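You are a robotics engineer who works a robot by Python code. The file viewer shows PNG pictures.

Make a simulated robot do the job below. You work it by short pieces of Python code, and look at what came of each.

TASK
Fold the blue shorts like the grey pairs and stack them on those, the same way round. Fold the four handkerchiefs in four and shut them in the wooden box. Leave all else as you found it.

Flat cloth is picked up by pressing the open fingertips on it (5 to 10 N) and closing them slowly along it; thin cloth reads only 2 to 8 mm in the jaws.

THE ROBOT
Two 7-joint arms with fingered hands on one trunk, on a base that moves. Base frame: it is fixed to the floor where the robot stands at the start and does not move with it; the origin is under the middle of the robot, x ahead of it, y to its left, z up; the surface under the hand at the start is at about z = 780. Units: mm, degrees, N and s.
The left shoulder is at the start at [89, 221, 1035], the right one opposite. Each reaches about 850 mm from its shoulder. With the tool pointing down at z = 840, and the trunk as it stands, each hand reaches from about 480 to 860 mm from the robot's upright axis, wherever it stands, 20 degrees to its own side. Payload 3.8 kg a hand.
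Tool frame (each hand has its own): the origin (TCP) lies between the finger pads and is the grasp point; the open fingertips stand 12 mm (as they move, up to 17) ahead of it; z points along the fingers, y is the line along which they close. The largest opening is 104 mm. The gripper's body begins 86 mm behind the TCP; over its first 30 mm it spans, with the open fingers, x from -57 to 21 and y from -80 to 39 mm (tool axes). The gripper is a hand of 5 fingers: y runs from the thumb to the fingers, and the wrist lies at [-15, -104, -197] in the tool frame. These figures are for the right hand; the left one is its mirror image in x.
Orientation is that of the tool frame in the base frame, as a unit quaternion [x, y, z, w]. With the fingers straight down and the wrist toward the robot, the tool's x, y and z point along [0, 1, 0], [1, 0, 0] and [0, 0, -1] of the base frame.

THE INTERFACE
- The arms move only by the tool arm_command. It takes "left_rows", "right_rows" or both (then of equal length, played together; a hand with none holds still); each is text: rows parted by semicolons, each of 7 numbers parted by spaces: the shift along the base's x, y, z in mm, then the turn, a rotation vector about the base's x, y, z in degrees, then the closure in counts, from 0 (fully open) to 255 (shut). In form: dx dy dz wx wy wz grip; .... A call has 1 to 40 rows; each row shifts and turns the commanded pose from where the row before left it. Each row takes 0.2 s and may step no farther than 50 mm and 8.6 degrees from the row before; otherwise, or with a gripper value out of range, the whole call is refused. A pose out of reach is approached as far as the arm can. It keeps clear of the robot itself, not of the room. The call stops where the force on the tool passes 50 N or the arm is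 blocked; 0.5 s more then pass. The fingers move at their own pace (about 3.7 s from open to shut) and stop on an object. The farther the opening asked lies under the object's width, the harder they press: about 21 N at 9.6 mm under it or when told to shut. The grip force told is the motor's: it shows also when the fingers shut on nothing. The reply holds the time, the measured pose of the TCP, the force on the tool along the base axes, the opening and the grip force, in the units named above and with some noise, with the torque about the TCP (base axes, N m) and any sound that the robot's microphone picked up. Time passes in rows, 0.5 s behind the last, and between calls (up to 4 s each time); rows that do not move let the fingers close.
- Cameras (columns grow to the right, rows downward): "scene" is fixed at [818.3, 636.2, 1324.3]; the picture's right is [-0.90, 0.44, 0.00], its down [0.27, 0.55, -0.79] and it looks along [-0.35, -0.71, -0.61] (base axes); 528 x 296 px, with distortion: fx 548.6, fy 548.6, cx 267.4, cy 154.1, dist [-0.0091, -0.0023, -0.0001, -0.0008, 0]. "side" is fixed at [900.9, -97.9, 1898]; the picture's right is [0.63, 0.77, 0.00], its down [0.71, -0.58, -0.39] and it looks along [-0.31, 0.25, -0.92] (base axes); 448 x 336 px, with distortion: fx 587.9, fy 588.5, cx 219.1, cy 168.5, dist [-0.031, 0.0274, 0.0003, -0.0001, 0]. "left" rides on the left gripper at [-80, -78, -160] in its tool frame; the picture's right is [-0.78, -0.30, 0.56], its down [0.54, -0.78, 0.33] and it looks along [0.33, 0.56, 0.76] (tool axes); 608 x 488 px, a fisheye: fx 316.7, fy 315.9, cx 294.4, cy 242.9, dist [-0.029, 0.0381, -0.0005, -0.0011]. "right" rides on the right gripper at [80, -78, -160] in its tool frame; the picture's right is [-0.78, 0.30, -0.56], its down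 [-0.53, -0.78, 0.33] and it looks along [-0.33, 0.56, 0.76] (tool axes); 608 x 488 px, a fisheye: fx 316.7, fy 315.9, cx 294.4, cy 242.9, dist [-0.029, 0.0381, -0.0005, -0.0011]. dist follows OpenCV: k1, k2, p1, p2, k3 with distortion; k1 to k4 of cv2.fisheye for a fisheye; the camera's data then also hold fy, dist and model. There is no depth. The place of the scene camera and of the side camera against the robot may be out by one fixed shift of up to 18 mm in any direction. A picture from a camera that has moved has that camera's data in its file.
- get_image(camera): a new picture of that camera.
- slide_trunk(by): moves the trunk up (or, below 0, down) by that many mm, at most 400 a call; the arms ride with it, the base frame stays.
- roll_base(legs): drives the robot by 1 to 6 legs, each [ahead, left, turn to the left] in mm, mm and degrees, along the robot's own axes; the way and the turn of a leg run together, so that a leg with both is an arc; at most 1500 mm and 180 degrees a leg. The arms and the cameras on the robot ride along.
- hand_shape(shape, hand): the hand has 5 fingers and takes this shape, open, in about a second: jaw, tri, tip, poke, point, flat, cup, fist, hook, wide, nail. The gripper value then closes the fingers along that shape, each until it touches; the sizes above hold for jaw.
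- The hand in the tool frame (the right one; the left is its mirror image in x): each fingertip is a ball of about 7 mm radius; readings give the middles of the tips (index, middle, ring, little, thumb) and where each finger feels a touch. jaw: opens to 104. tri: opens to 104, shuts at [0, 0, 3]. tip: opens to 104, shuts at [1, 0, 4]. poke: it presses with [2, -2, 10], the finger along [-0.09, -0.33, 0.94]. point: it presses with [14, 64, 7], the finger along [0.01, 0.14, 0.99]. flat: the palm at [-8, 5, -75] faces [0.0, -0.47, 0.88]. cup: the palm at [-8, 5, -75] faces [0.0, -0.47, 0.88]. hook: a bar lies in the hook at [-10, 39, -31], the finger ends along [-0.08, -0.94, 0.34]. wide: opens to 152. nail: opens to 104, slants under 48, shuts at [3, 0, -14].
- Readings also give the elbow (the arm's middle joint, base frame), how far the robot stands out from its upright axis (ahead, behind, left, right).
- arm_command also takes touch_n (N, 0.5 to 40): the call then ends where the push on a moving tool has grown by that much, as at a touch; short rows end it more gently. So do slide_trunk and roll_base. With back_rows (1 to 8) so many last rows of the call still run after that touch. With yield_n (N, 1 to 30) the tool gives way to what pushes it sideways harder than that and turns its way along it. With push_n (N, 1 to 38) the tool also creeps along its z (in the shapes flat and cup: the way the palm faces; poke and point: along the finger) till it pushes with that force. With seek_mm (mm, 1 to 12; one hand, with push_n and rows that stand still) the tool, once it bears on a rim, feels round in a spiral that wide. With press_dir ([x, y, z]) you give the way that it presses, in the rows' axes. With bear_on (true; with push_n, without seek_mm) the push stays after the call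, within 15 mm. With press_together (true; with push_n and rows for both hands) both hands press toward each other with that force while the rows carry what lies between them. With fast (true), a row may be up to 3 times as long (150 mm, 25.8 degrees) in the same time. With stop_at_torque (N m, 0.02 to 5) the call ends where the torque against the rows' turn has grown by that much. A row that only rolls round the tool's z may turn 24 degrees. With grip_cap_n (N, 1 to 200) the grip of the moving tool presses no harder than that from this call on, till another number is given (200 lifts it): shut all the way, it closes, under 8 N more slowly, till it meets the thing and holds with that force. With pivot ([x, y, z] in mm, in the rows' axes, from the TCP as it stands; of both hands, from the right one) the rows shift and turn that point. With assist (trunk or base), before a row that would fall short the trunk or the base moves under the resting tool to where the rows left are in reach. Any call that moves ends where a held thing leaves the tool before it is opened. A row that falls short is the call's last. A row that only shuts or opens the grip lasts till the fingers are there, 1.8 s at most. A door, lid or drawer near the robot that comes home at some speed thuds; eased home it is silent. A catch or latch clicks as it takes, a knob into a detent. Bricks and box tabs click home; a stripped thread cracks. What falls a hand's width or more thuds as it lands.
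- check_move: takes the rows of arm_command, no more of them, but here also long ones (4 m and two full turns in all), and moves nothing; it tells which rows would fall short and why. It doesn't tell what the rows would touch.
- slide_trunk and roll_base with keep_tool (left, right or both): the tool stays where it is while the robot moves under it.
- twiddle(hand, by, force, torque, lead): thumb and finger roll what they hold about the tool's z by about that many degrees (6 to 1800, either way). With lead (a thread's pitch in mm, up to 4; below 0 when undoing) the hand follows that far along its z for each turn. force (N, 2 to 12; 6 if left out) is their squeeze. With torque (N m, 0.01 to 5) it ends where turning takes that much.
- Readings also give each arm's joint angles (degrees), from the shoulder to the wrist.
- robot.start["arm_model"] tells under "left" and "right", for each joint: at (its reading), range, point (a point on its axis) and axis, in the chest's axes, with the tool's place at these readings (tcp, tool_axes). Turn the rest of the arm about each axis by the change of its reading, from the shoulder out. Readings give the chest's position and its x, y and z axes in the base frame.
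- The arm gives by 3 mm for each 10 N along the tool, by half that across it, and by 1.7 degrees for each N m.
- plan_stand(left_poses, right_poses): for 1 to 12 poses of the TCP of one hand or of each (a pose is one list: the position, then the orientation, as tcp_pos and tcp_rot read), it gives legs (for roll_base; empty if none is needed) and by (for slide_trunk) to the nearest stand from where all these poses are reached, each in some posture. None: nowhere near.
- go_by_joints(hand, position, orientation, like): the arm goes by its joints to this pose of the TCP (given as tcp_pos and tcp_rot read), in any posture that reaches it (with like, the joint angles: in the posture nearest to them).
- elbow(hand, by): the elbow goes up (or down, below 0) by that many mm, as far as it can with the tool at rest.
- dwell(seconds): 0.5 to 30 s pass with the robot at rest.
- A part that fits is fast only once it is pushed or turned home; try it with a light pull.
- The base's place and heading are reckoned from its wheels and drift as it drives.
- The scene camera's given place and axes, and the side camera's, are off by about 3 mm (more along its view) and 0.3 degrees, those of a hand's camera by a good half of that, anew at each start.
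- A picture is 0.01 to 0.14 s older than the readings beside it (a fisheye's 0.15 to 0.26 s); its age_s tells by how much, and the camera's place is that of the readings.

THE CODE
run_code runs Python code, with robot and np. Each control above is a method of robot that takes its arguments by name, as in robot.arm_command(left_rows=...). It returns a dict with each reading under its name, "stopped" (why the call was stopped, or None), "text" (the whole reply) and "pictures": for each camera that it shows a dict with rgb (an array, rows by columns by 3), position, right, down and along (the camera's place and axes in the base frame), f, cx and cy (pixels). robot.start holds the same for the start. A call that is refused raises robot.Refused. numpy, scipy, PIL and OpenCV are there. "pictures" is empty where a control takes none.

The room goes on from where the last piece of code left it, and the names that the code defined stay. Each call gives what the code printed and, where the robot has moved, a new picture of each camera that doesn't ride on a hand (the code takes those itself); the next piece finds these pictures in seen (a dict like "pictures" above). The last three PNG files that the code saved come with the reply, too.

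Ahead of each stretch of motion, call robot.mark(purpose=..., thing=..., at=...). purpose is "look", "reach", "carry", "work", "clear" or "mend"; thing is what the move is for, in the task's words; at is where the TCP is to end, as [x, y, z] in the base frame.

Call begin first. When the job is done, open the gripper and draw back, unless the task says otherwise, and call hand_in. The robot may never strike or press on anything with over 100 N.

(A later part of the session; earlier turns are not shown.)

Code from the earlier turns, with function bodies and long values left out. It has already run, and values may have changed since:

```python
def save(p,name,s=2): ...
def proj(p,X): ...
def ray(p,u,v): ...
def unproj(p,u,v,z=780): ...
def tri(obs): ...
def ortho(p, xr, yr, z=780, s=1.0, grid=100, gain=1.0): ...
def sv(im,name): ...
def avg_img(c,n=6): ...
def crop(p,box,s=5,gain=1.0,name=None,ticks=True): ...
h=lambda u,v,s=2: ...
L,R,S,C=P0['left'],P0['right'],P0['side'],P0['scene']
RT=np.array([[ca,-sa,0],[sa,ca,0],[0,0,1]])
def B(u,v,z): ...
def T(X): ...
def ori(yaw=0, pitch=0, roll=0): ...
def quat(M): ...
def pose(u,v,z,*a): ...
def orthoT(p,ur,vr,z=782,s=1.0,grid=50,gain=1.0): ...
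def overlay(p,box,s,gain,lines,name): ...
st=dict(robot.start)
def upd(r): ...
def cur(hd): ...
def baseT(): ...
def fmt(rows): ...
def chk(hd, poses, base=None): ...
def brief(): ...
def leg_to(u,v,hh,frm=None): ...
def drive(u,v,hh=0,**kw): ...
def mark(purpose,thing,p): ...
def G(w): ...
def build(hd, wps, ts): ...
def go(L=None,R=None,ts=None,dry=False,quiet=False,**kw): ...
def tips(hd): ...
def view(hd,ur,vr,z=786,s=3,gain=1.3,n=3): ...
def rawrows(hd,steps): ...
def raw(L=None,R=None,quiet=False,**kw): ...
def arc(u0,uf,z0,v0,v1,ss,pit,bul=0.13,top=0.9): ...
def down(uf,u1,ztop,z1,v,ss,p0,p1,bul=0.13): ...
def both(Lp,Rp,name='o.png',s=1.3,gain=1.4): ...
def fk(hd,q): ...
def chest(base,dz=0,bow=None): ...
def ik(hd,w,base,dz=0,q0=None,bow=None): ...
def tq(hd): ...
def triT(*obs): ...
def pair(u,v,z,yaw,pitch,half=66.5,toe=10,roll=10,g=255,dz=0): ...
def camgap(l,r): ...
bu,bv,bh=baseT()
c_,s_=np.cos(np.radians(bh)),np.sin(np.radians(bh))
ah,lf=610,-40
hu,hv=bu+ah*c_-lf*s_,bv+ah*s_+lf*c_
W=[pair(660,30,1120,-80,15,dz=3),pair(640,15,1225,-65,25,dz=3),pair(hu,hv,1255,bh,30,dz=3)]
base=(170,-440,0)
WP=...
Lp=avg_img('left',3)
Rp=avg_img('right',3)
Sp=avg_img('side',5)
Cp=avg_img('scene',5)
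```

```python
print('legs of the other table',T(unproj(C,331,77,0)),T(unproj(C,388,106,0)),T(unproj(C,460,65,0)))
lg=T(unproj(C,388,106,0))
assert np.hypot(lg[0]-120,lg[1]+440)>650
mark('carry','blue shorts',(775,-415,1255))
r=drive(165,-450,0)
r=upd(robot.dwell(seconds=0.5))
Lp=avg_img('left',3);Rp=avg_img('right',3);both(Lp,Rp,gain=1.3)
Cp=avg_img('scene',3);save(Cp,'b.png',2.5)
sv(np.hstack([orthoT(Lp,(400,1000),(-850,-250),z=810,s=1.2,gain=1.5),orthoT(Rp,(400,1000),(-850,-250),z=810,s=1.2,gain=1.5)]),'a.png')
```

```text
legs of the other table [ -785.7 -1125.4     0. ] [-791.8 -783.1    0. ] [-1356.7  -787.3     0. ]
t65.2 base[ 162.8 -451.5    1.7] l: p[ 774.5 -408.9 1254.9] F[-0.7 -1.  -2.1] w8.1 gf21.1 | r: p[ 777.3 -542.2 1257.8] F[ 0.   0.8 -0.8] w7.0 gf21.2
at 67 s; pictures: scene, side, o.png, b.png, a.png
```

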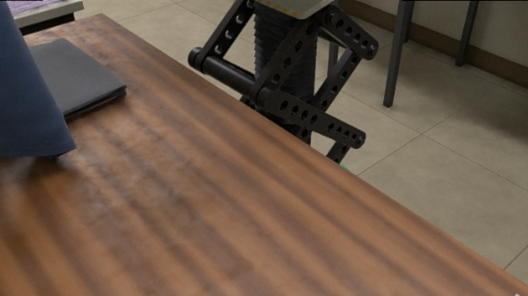

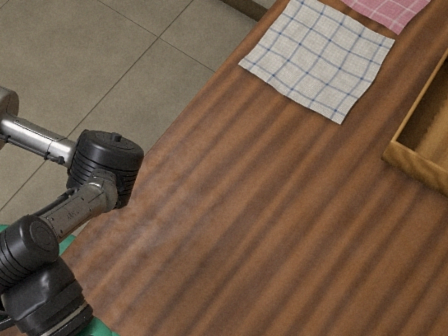

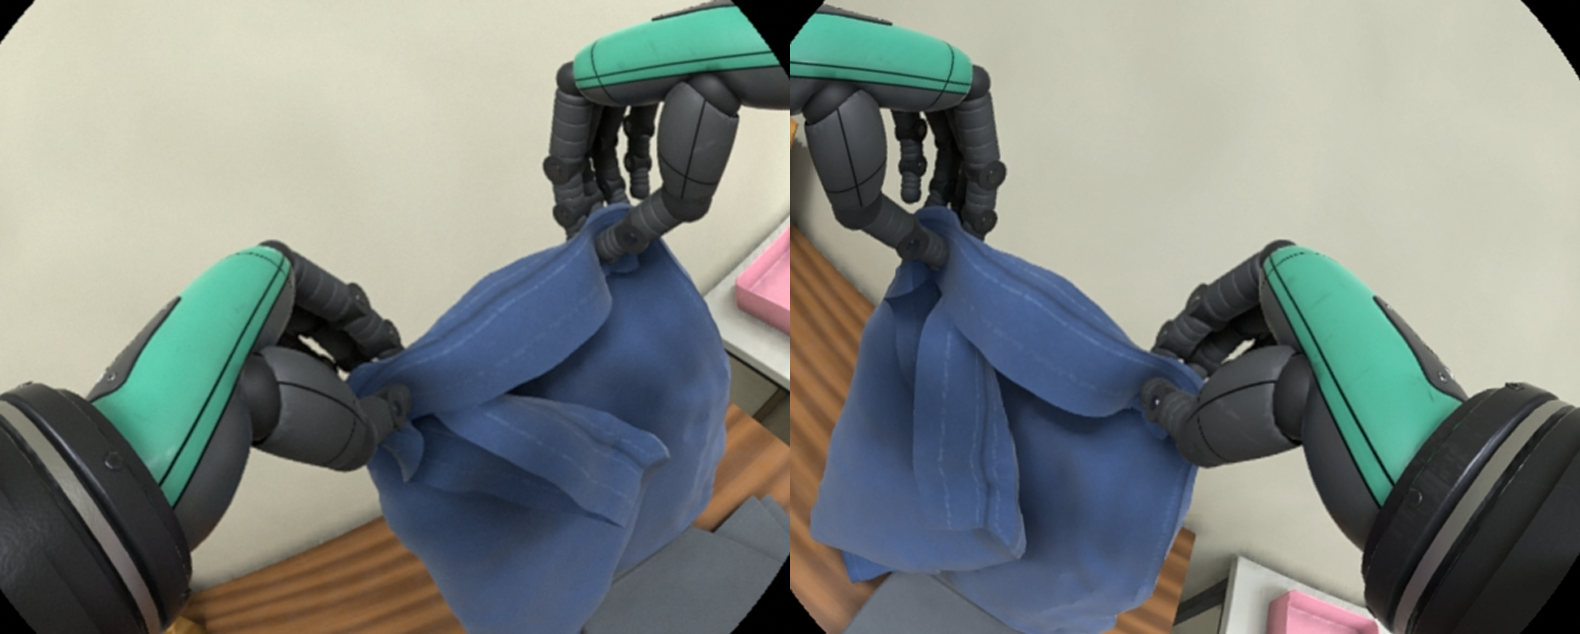

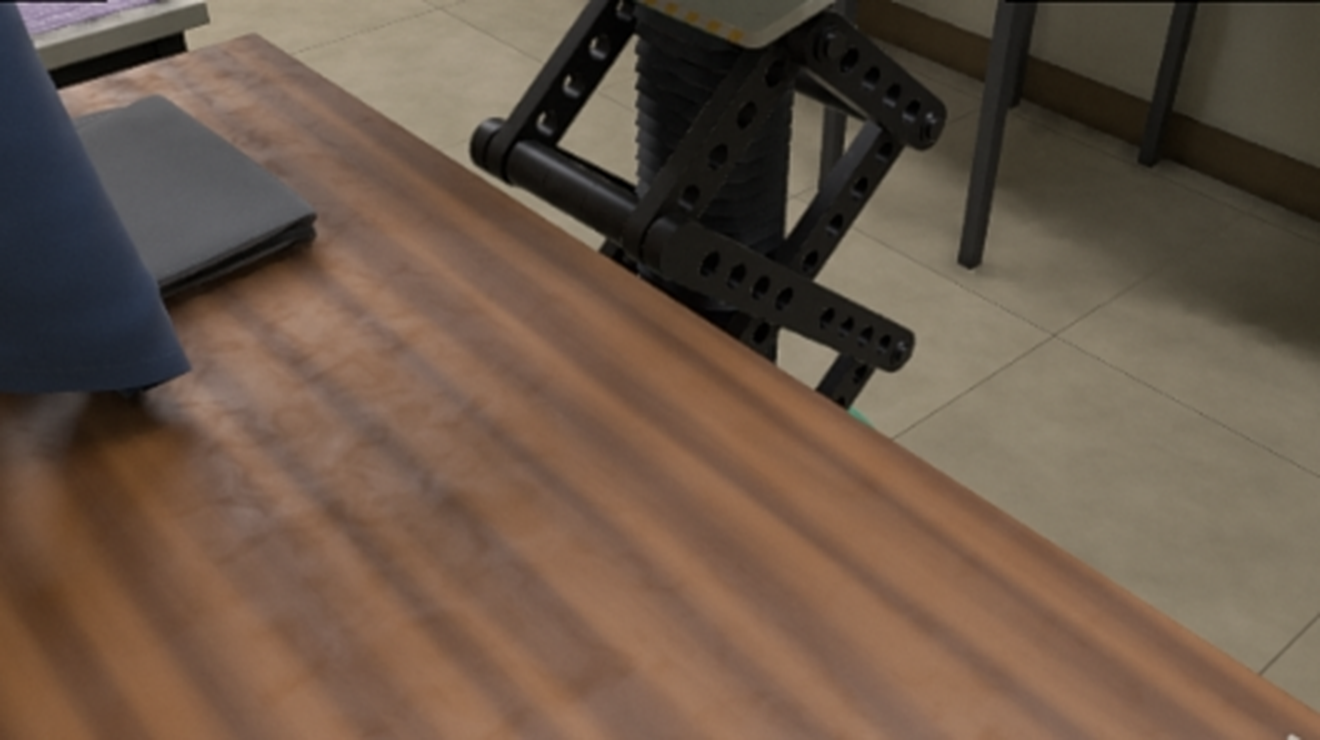

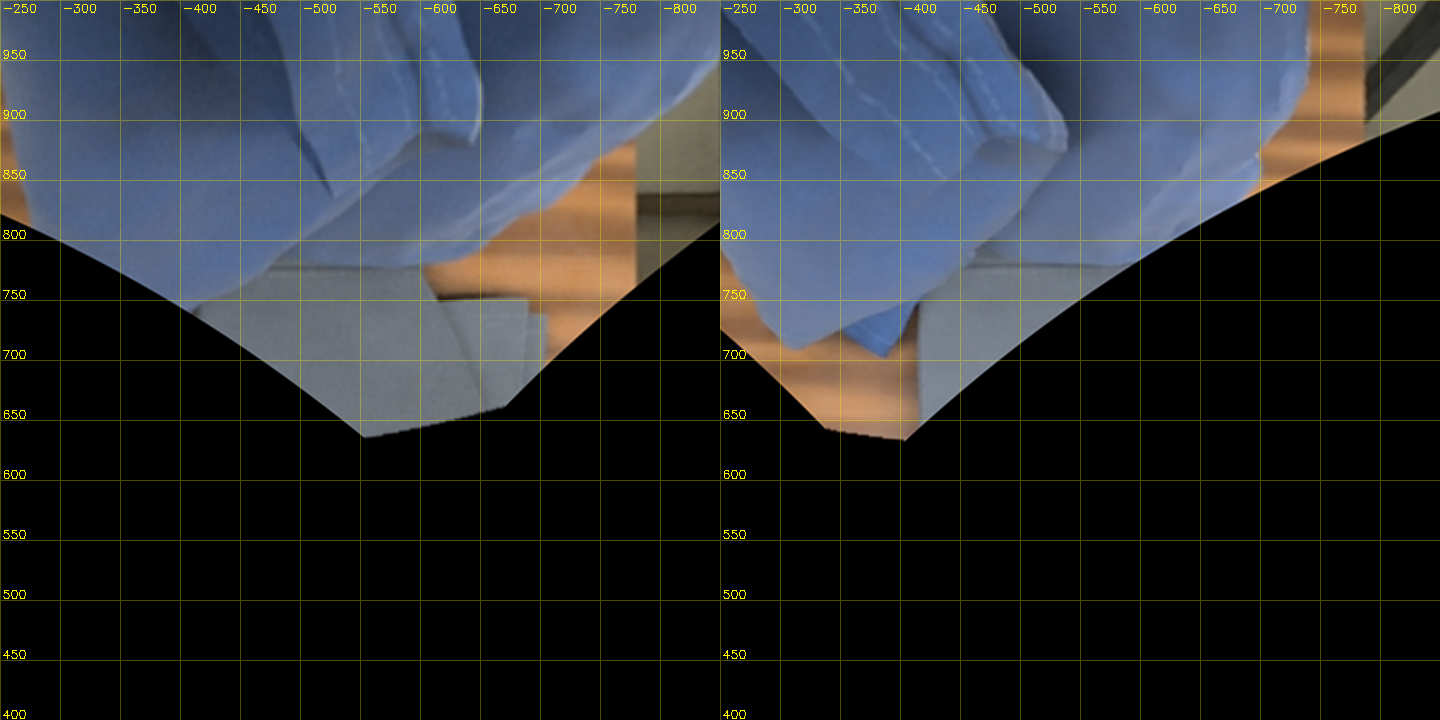

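```python
Lp=avg_img('left',6);Rp=avg_img('right',6)
sv(np.hstack([crop(Lp,(250,130,608,488),2.3,1.9),crop(Rp,(0,130,358,488),2.3,1.9)]),'a.png')
print(cur('left')[0],cur('right')[0])
print('corner?',triT((Lp,481,404),(Rp,120,407)),triT((Lp,513,353),(Rp,178,424)))
```

```text
[ 774.1 -407.9 1255.2] [ 777.  -541.5 1258.1]
corner? (array([ 721.4, -481.3, 1107.7]), array([3.6, 3.6])) (array([ 738. , -528.7, 1114.6]), array([2.7, 2.7]))
at 67 s; pictures: a.png
```

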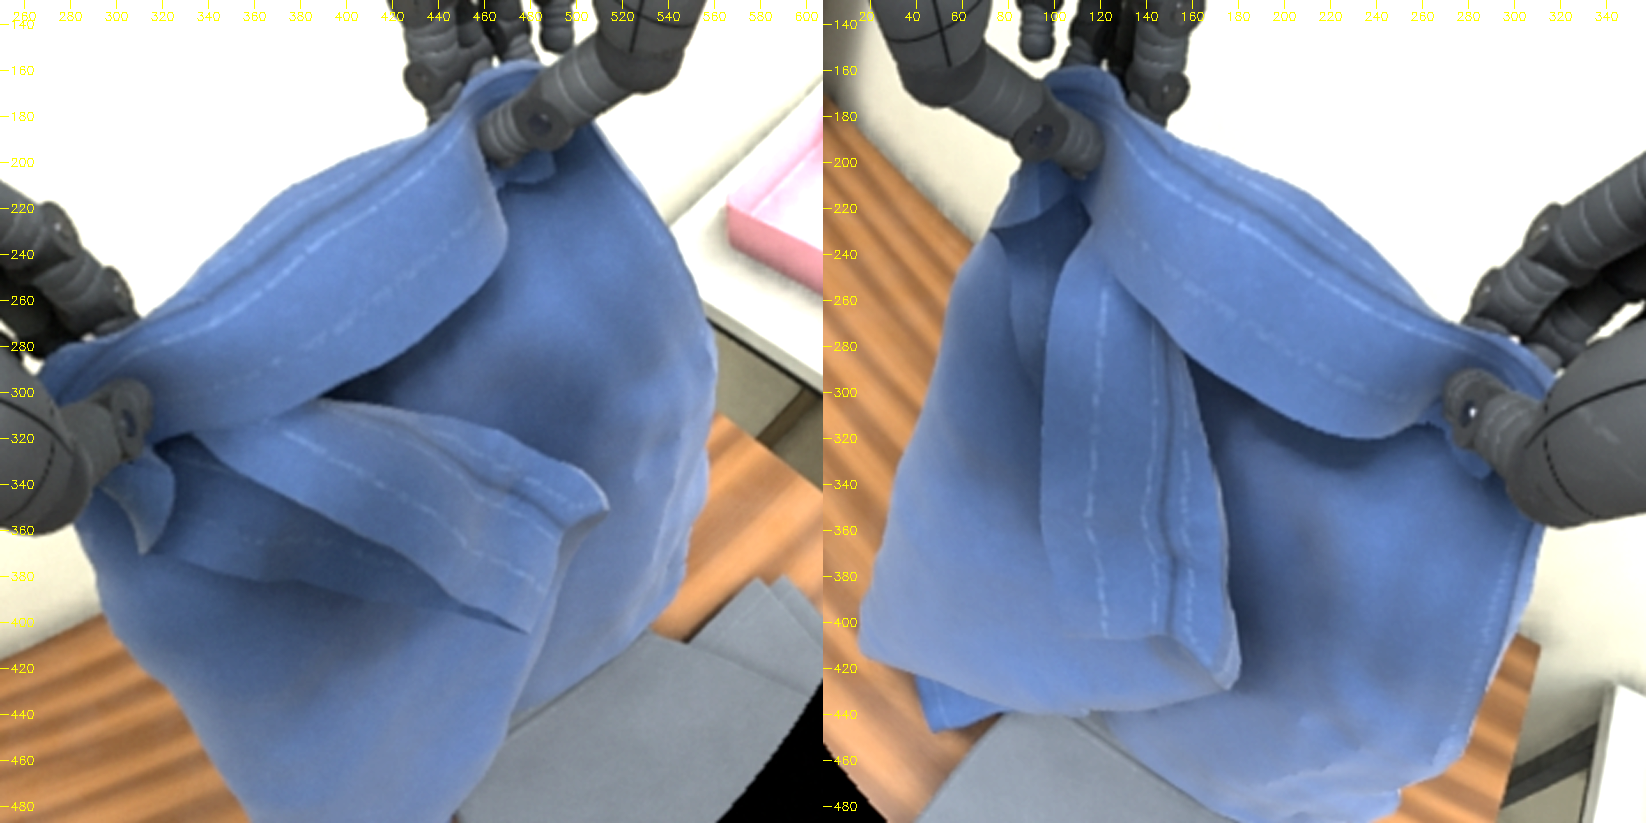

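```python
Lw=(774,-408,1340,-8,30,-2,255);Rw=(760,-497,1243,15,25,42,255)
print(camgap(Lw,Rw))
go(L=Lw,R=Rw,ts=10,dry=True)
mark('mend','blue shorts',Rw)
go(L=Lw,R=Rw,ts=10)
Lp=avg_img('left',4);Rp=avg_img('right',4);both(Lp,Rp,gain=1.5)
Cp=avg_img('scene',3);save(Cp,'b.png',2.5)
```

```text
142.2375986485402
left max step 10.5 1.0
right max step 6.2 4.2
every row is in reach
t69.9 base[ 162.8 -451.5    1.7] l: p[ 774.6 -408.4 1338.5] F[-0.6 -1.1 -6.1] w7.8 gf21.0 | r: p[ 760.5 -496.9 1243.9] F[0.1 1.3 2.7] w6.2 gf21.4
at 72 s; pictures: scene, side, o.png, b.png
```

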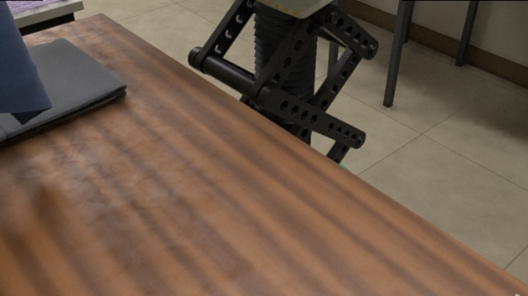

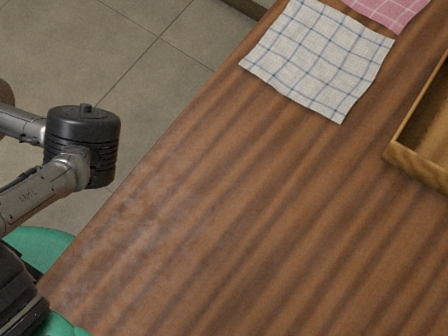

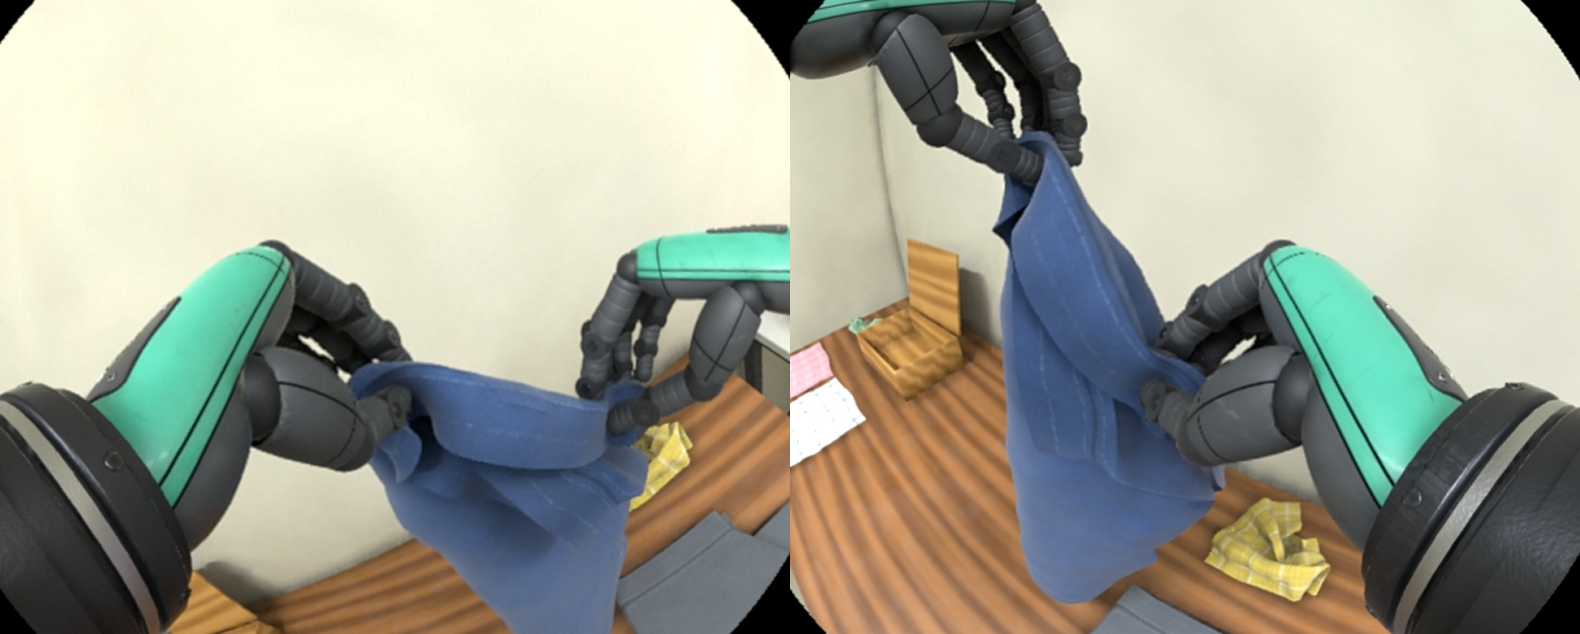

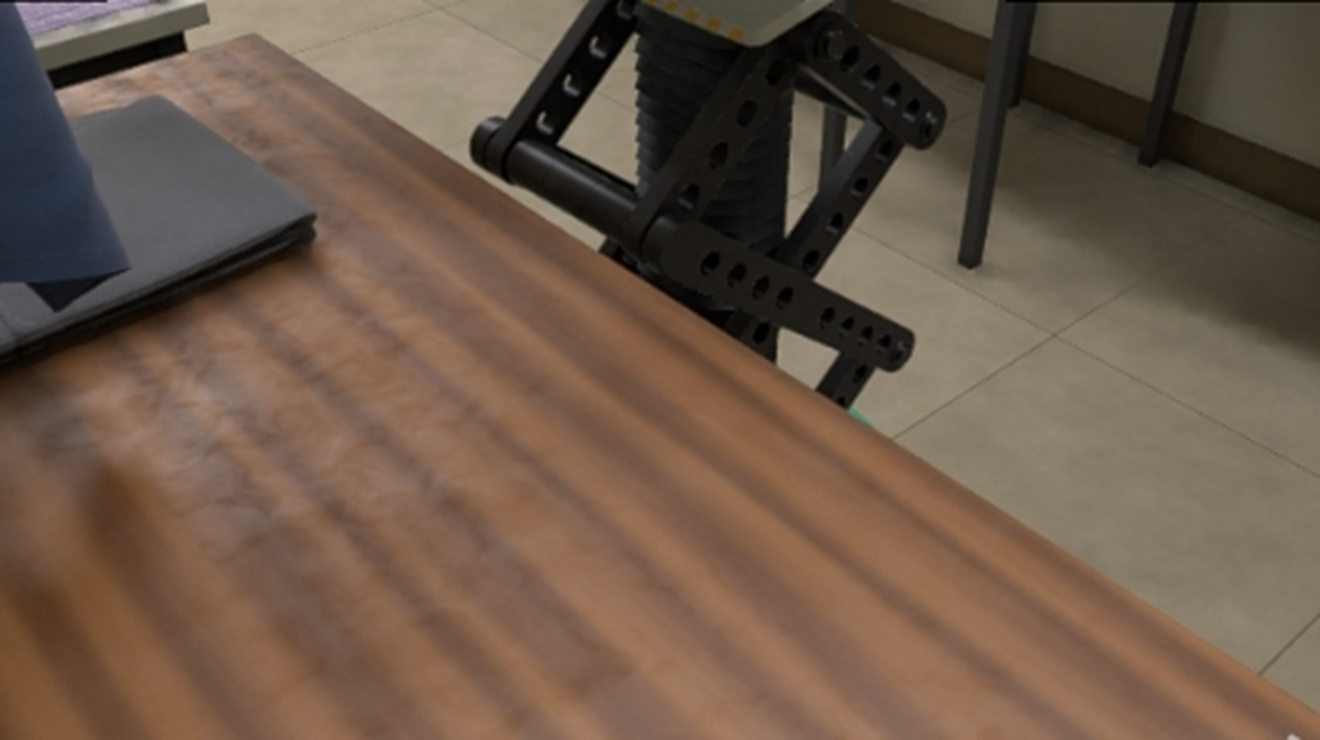

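```python
Lp=avg_img('left',6);Rp=avg_img('right',6)
sv(np.hstack([crop(Lp,(330,250,560,488),3.4,2.0),crop(Rp,(130,200,360,438),3.4,2.0)]),'a.png')
```

```text
at 72 s; pictures: a.png
```

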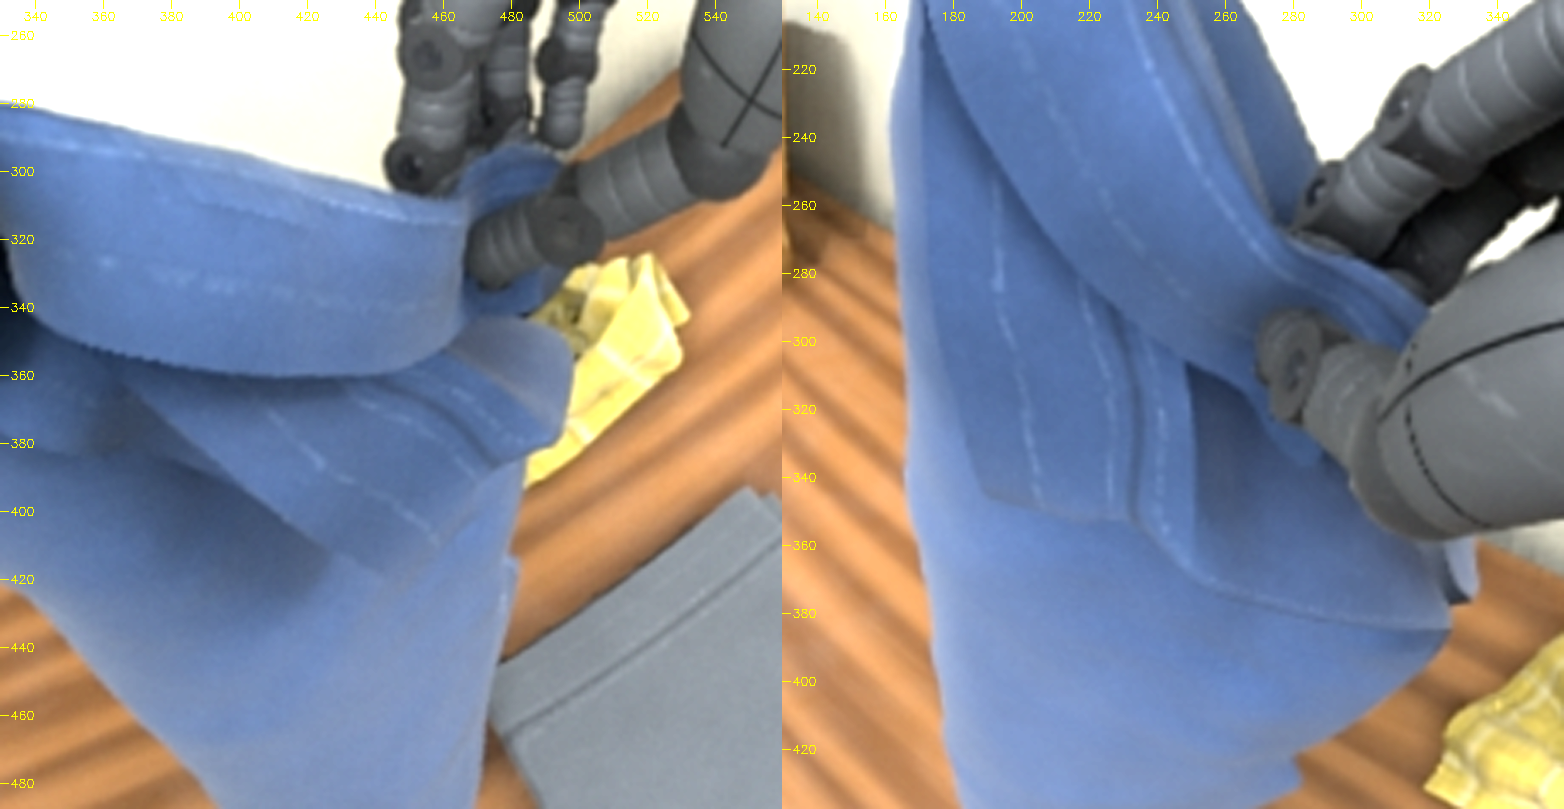

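```python
print('corner',triT((Lp,440,420),(Rp,190,345)))
print('band',triT((Lp,474,387),(Rp,234,353)))
print('pt',triT((Lp,494,378),(Rp,252,370)))
print('crease',triT((Lp,498,355),(Rp,326,385)))
print(tips('left'),tips('right'))
print(st['right_joint angles'],st['left_joint angles'])
```

```text
corner (array([ 727.3, -432.8, 1193.4]), array([2.1, 2.1]))
band (array([ 735.5, -469.6, 1200.5]), array([0.4, 0.4]))
pt (array([ 733.6, -486.9, 1196.4]), array([0.4, 0.4]))
crease (array([ 793.9, -514. , 1124.2]), array([5.6, 5.6]))
[[ 784.9 -417.4 1341.4]
 [ 788.9 -399.2 1339.8]
 [ 787.  -381.4 1343.1]
 [ 782.2 -365.2 1351.7]
 [ 770.4 -407.3 1336.1]] [[ 769.3 -486.6 1249.4]
 [ 774.7 -500.2 1238.2]
 [ 778.2 -514.7 1230.9]
 [ 786.  -532.5 1229.1]
 [ 756.7 -495.4 1243.5]]
[80.5, 31.5, -26.5, 94.4, 73.4, -68.8, 36.6] [110.1, 12.8, -42.9, 79.0, 39.6, -90.8, 35.9]
at 72 s; pictures: none, as the robot has not moved
```

```python
mark('mend','blue shorts',(764,-492,1238))
go(R=[(762,-492,1244,14,24,43,G(10)),(764,-492,1238,5,10,55,0)],ts=[3,20])
Lp=avg_img('left',4);Rp=avg_img('right',4);both(Lp,Rp,gain=1.5)
sv(np.hstack([crop(Lp,(330,230,590,488),3,2.0),crop(Rp,(100,190,360,448),3,2.0)]),'a.png')
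print(tips('right'))
```

```text
t76.3 base[ 162.8 -451.5    1.7] l: p[ 774.7 -408.4 1339.5] F[-0.4  0.2 -3.2] w7.8 gf21.4 | r: p[ 763.3 -492.4 1237.2] F[-0.1  0.  -0.1] w98.0 gf0.1  
[[ 818.7 -481.2 1249.9]
 [ 824.3 -490.3 1236.4]
 [ 826.7 -502.5 1223.9]
 [ 826.7 -526.7 1222.6]
 [ 705.4 -495.8 1226.4]]
at 82 s; pictures: scene, side, o.png, a.png
```

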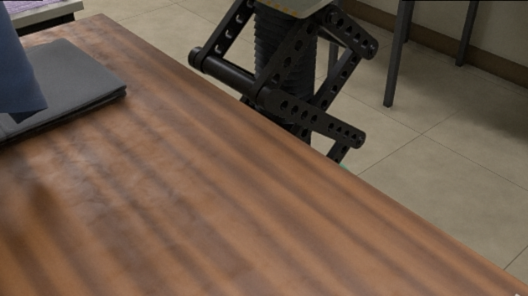

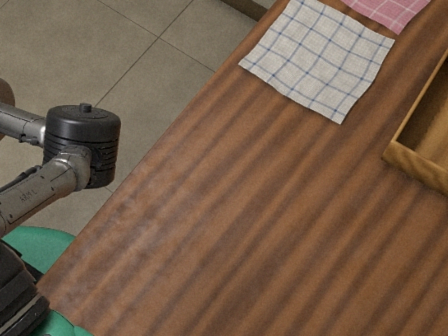

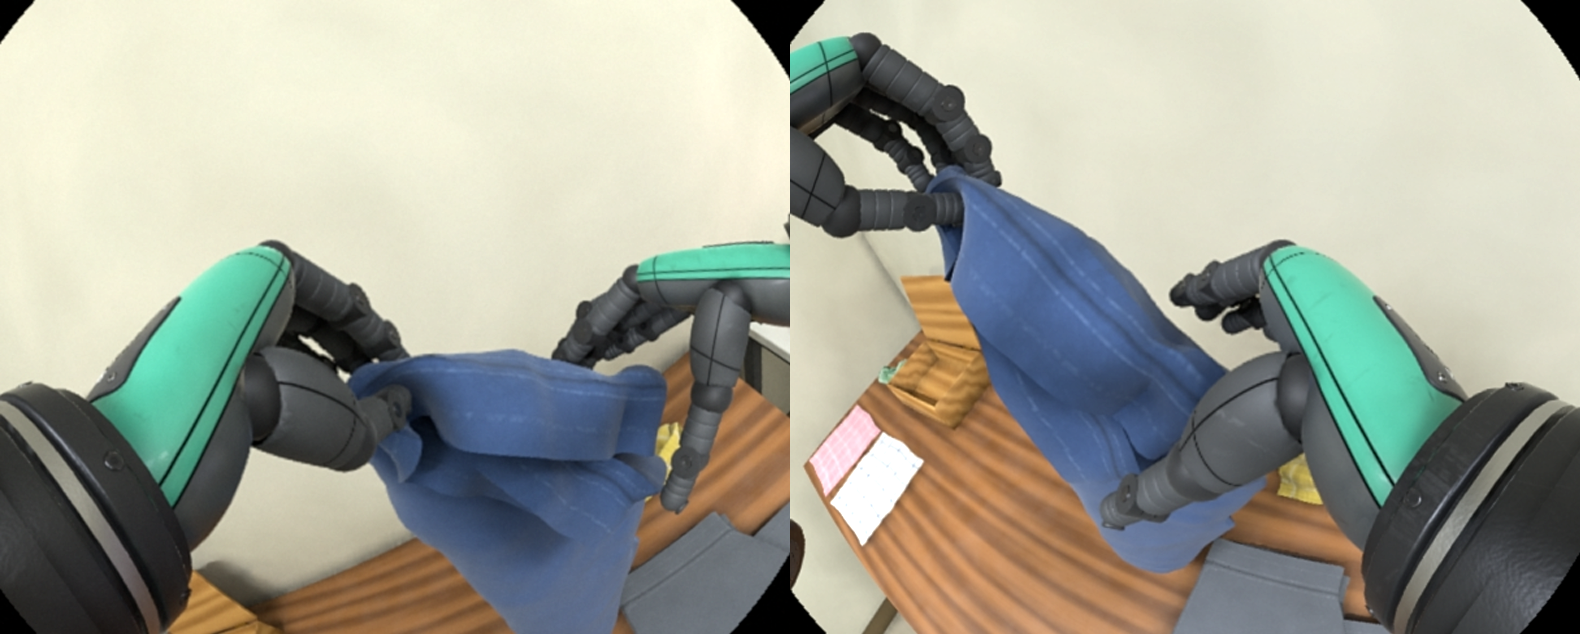

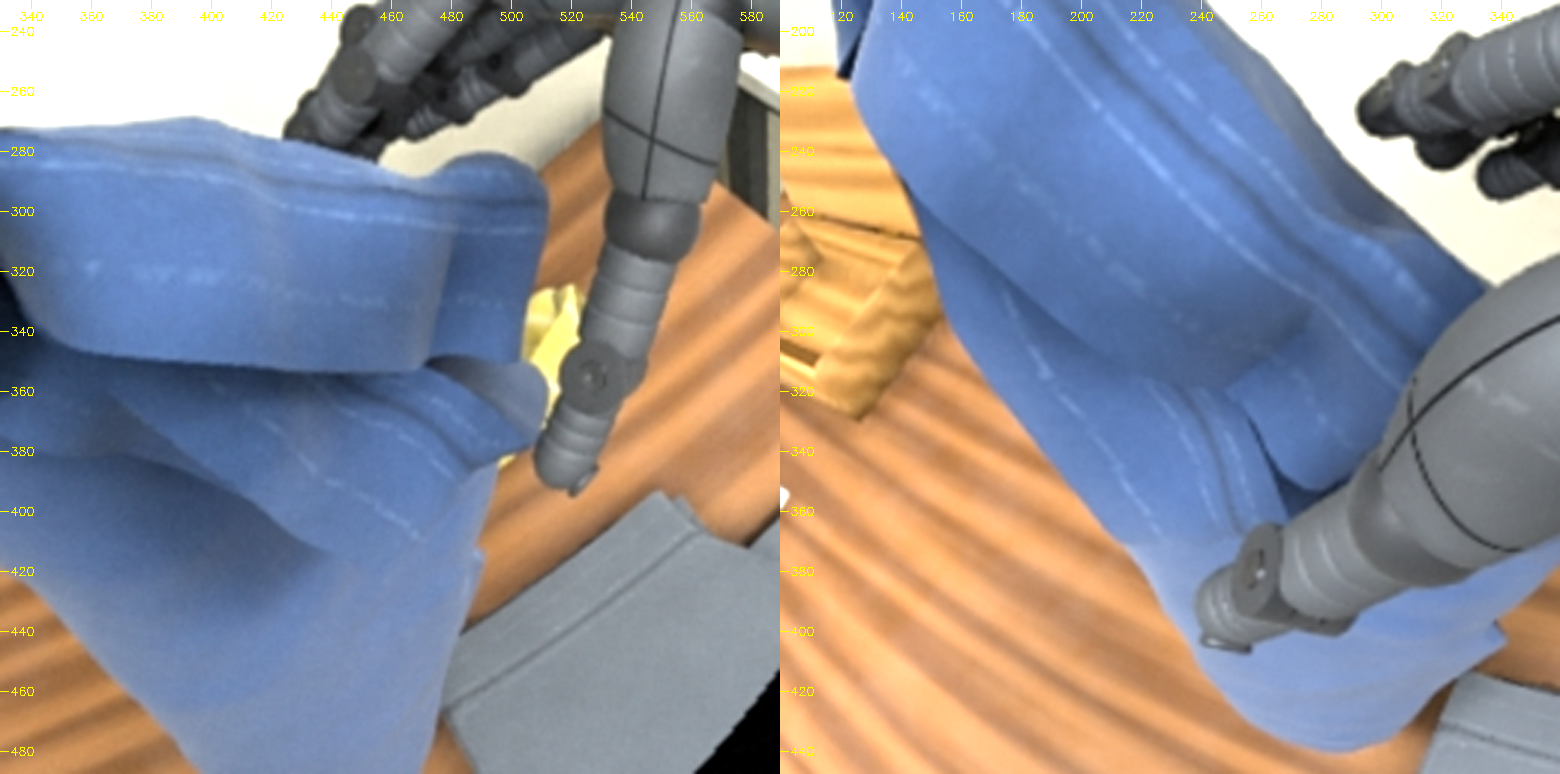

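```python
print('outer corner',triT((Lp,503,350),(Rp,278,353)))
print('inner corner',triT((Lp,444,415),(Rp,216,371)),'band',triT((Lp,487,386),(Rp,257,371)))
Lw=(774,-408,1340,-8,30,16,255)
p,M=cur('right');print(camgap(Lw,(764,-492,1238,5,10,55)))
mark('mend','blue shorts',Lw)
go(L=Lw,ts=6)
Lp=avg_img('left',5);Rp=avg_img('right',5);both(Lp,Rp,gain=1.5)
sv(np.hstack([crop(Lp,(330,180,590,438),3,2.0),crop(Rp,(100,190,360,448),3,2.0)]),'a.png')
```

```text
outer corner (array([ 731.9, -500.3, 1230.7]), array([0.6, 0.6]))
inner corner (array([ 723.3, -439.8, 1197.9]), array([6.3, 6.3])) band (array([ 726.5, -478.1, 1205.6]), array([0.4, 0.4]))
94.73664794740783
t84.4 base[ 162.8 -451.5    1.7] l: p[ 773.7 -407.8 1340.2] F[ 0.2  0.5 -3.4] w7.8 gf20.9 | r: p[ 763.5 -492.5 1236.9] F[ 0.1 -0.1 -0.1] w98.0 gf0.0
at 91 s; pictures: scene, side, o.png, a.png
```

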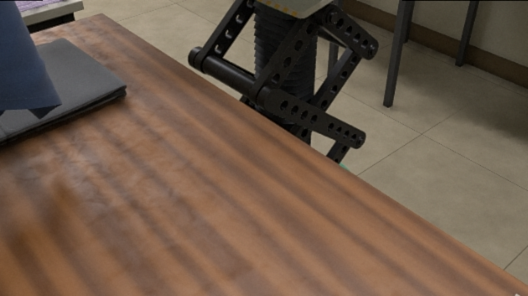

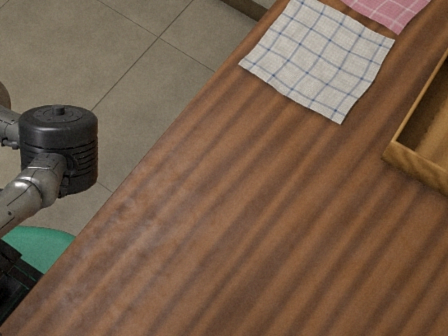

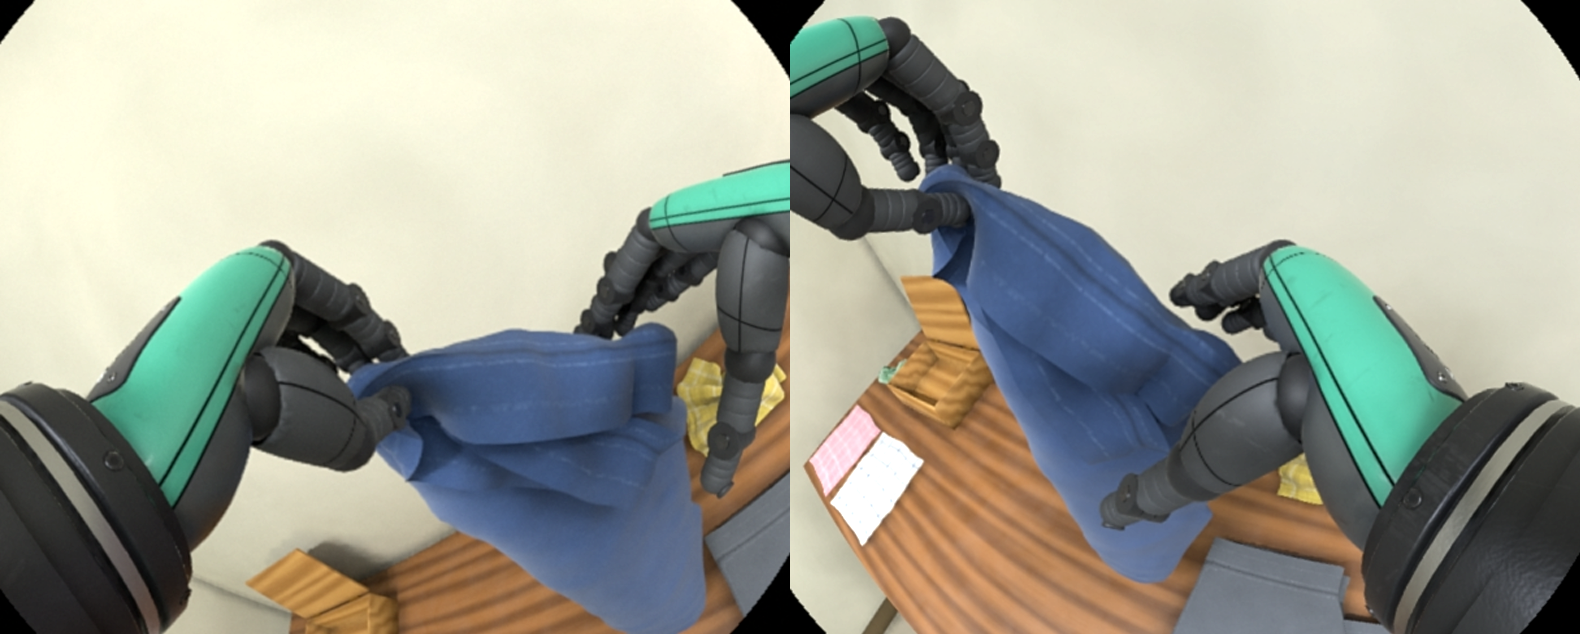

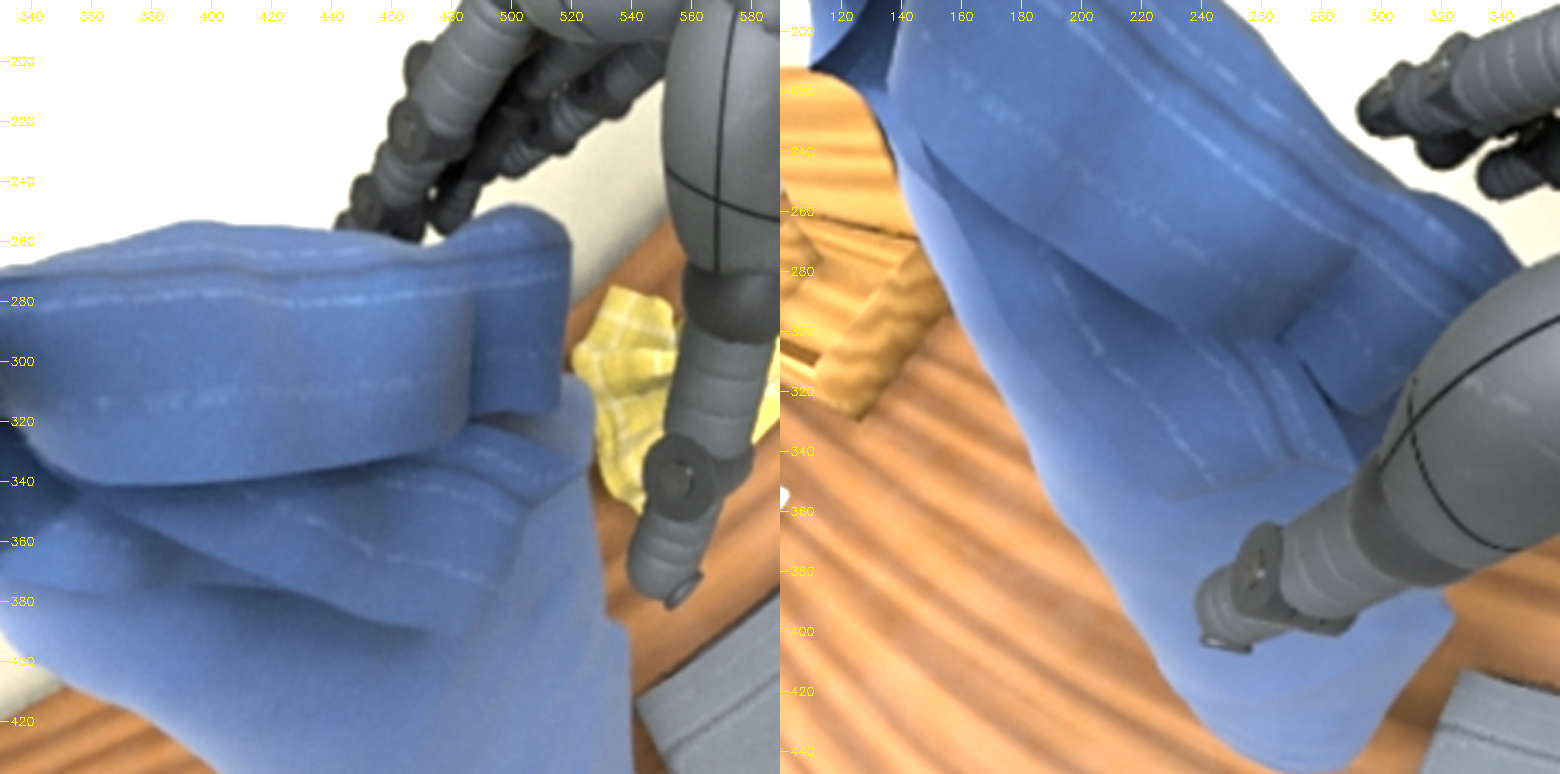

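```python
print('outer corner',triT((Lp,516,316),(Rp,293,327)))
print('outer kink',triT((Lp,486,318),(Rp,266,302)))
print('outer kink band',triT((Lp,487,267),(Rp,300,263)))
print('outer mid band',triT((Lp,418,269),(Rp,252,224)))
print('inner corner',triT((Lp,481,391),(Rp,229,357)),'band',triT((Lp,506,349),(Rp,272,343)),'crease',triT((Lp,526,333),(Rp,300,353)))
print('inner left end',triT((Lp,356,348),(Rp,141,235)))
print('notch',triT((Lp,538,388),(Rp,324,396)))
print('fold corner',triT((Lp,318,372),(Rp,110,212)))
p,M=cur('right'); print(p, RT.T@M)
```

```text
outer corner (array([ 757. , -494.5, 1219.2]), array([1., 1.]))
outer kink (array([ 761. , -477.8, 1235.7]), array([0.9, 0.9]))
outer kink band (array([ 777.9, -500.5, 1257.3]), array([1.5, 1.5]))
outer mid band (array([ 794.9, -463.4, 1277.2]), array([4.1, 4.1]))
inner corner (array([ 735.3, -440.6, 1191.8]), array([2., 2.])) band (array([ 752.4, -473. , 1197.9]), array([0.5, 0.5])) crease (array([ 755.7, -491.9, 1189.8]), array([0.7, 0.7]))
inner left end (array([ 747.9, -414.4, 1300.8]), array([2.7, 2.7]))
notch (array([ 795.9, -450.3,  978.9]), array([0.1, 0.1]))
fold corner (array([ 744.9, -388.7, 1313.5]), array([3., 3.]))
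[ 763.5 -492.5 1236.9] [[-0.2  1.   0. ]
 [ 0.6  0.1  0.8]
 [ 0.8  0.2 -0.6]]
at 91 s; pictures: none, as the robot has not moved
```

```python
Rw=[(768,-455,1212,2,6,58,0),(770,-408,1188,0,5,62,0)]
print(camgap((774,-408,1340,-8,30,16),Rw[0]),camgap((774,-408,1340,-8,30,16),Rw[1]))
go(R=Rw,ts=[5,11],dry=True)
mark('mend','blue shorts',Rw[-1])
go(R=Rw,ts=[5,11])
Lp=avg_img('left',4);Rp=avg_img('right',4);both(Lp,Rp,gain=1.6)
sv(np.hstack([crop(Lp,(330,230,590,488),3,2.2),crop(Rp,(150,190,410,448),3,2.2)]),'a.png')
```

```text
90.0156667765098 104.1673573869586
right max step 9.2 1.1
every row is in reach
t96.7 base[ 162.8 -451.5    1.7] l: p[ 773.6 -407.7 1340.2] F[ 0.1  0.7 -3.8] w7.6 gf20.6 | r: p[ 769.9 -407.7 1188.1] F[-0.  -0.4  0.3] w98.0 gf0.1
at 102 s; pictures: scene, side, o.png, a.png
```

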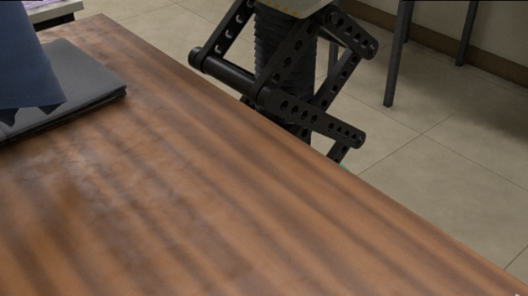

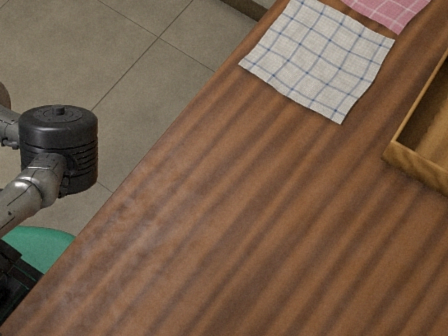

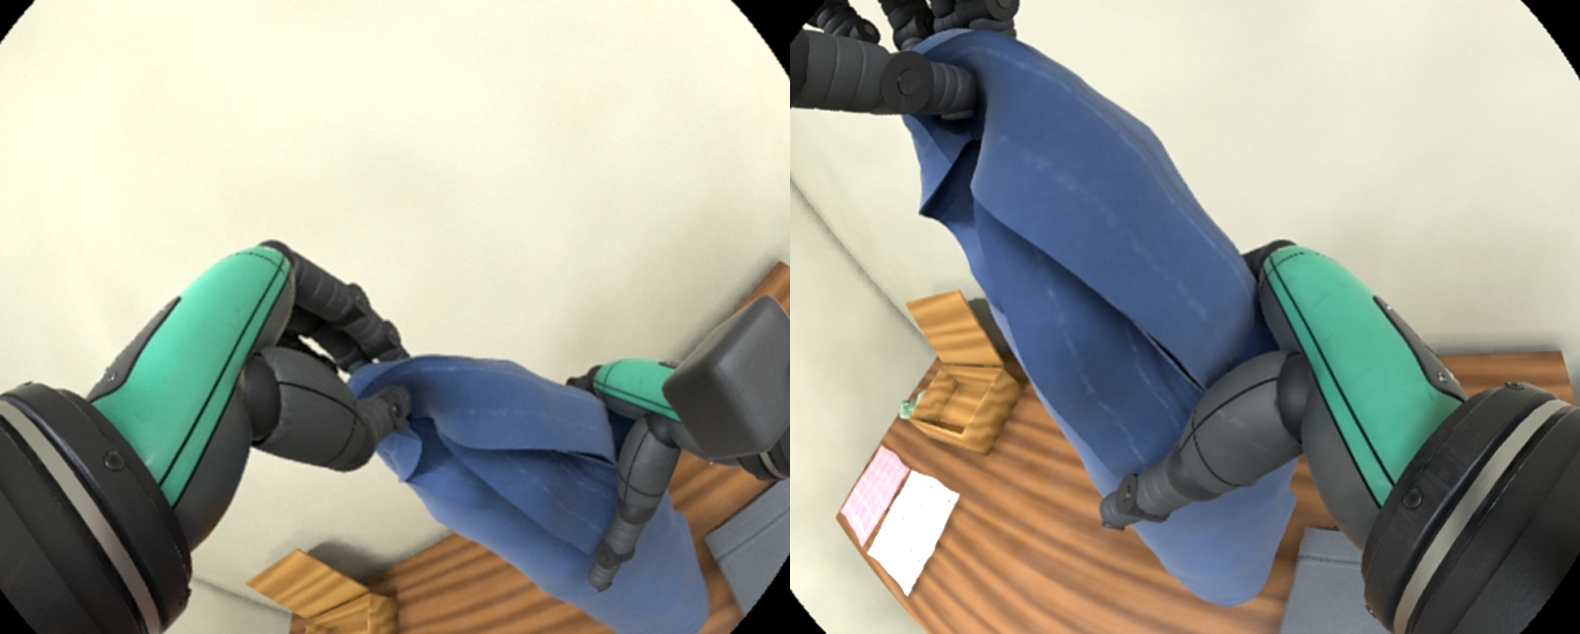

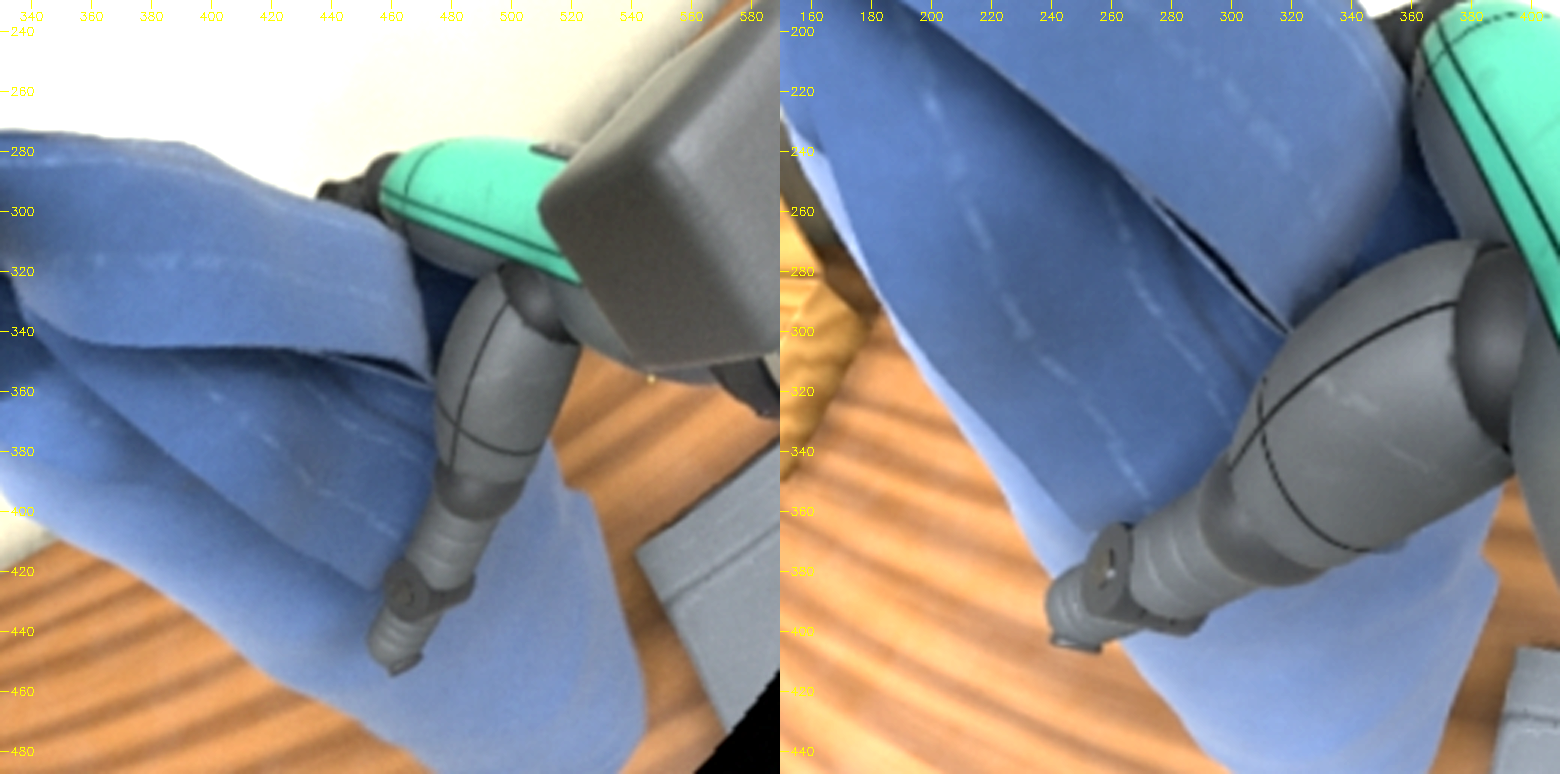

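```python
print(triT((Lp,473,357),(Rp,319,299)),triT((Lp,455,427),(Rp,253,367)))
Rw=(770,-372,1182,0,5,72,0)
print(camgap((774,-408,1340,-8,30,16),Rw))
mark('mend','blue shorts',Rw)
go(R=Rw,ts=5)
Lp=avg_img('left',4);Rp=avg_img('right',4);both(Lp,Rp,gain=1.6)
sv(np.hstack([crop(Lp,(300,230,560,488),3,2.2),crop(Rp,(150,160,410,418),3,2.2)]),'a.png')
```

```text
(array([ 740.7, -457.7, 1237.1]), array([1.1, 1.1])) (array([ 721.1, -411.1, 1196.7]), array([1.5, 1.5]))
128.29134079051082
t104.7 base[ 162.8 -451.5    1.7] l: p[ 773.7 -407.4 1340. ] F[ 0.4  1.  -4.6] w7.6 gf21.2 | r: p[ 769.8 -372.1 1182.7] F[ 0.4 -0.7  0.7] w98.8 gf0.0
at 110 s; pictures: scene, side, o.png, a.png
```

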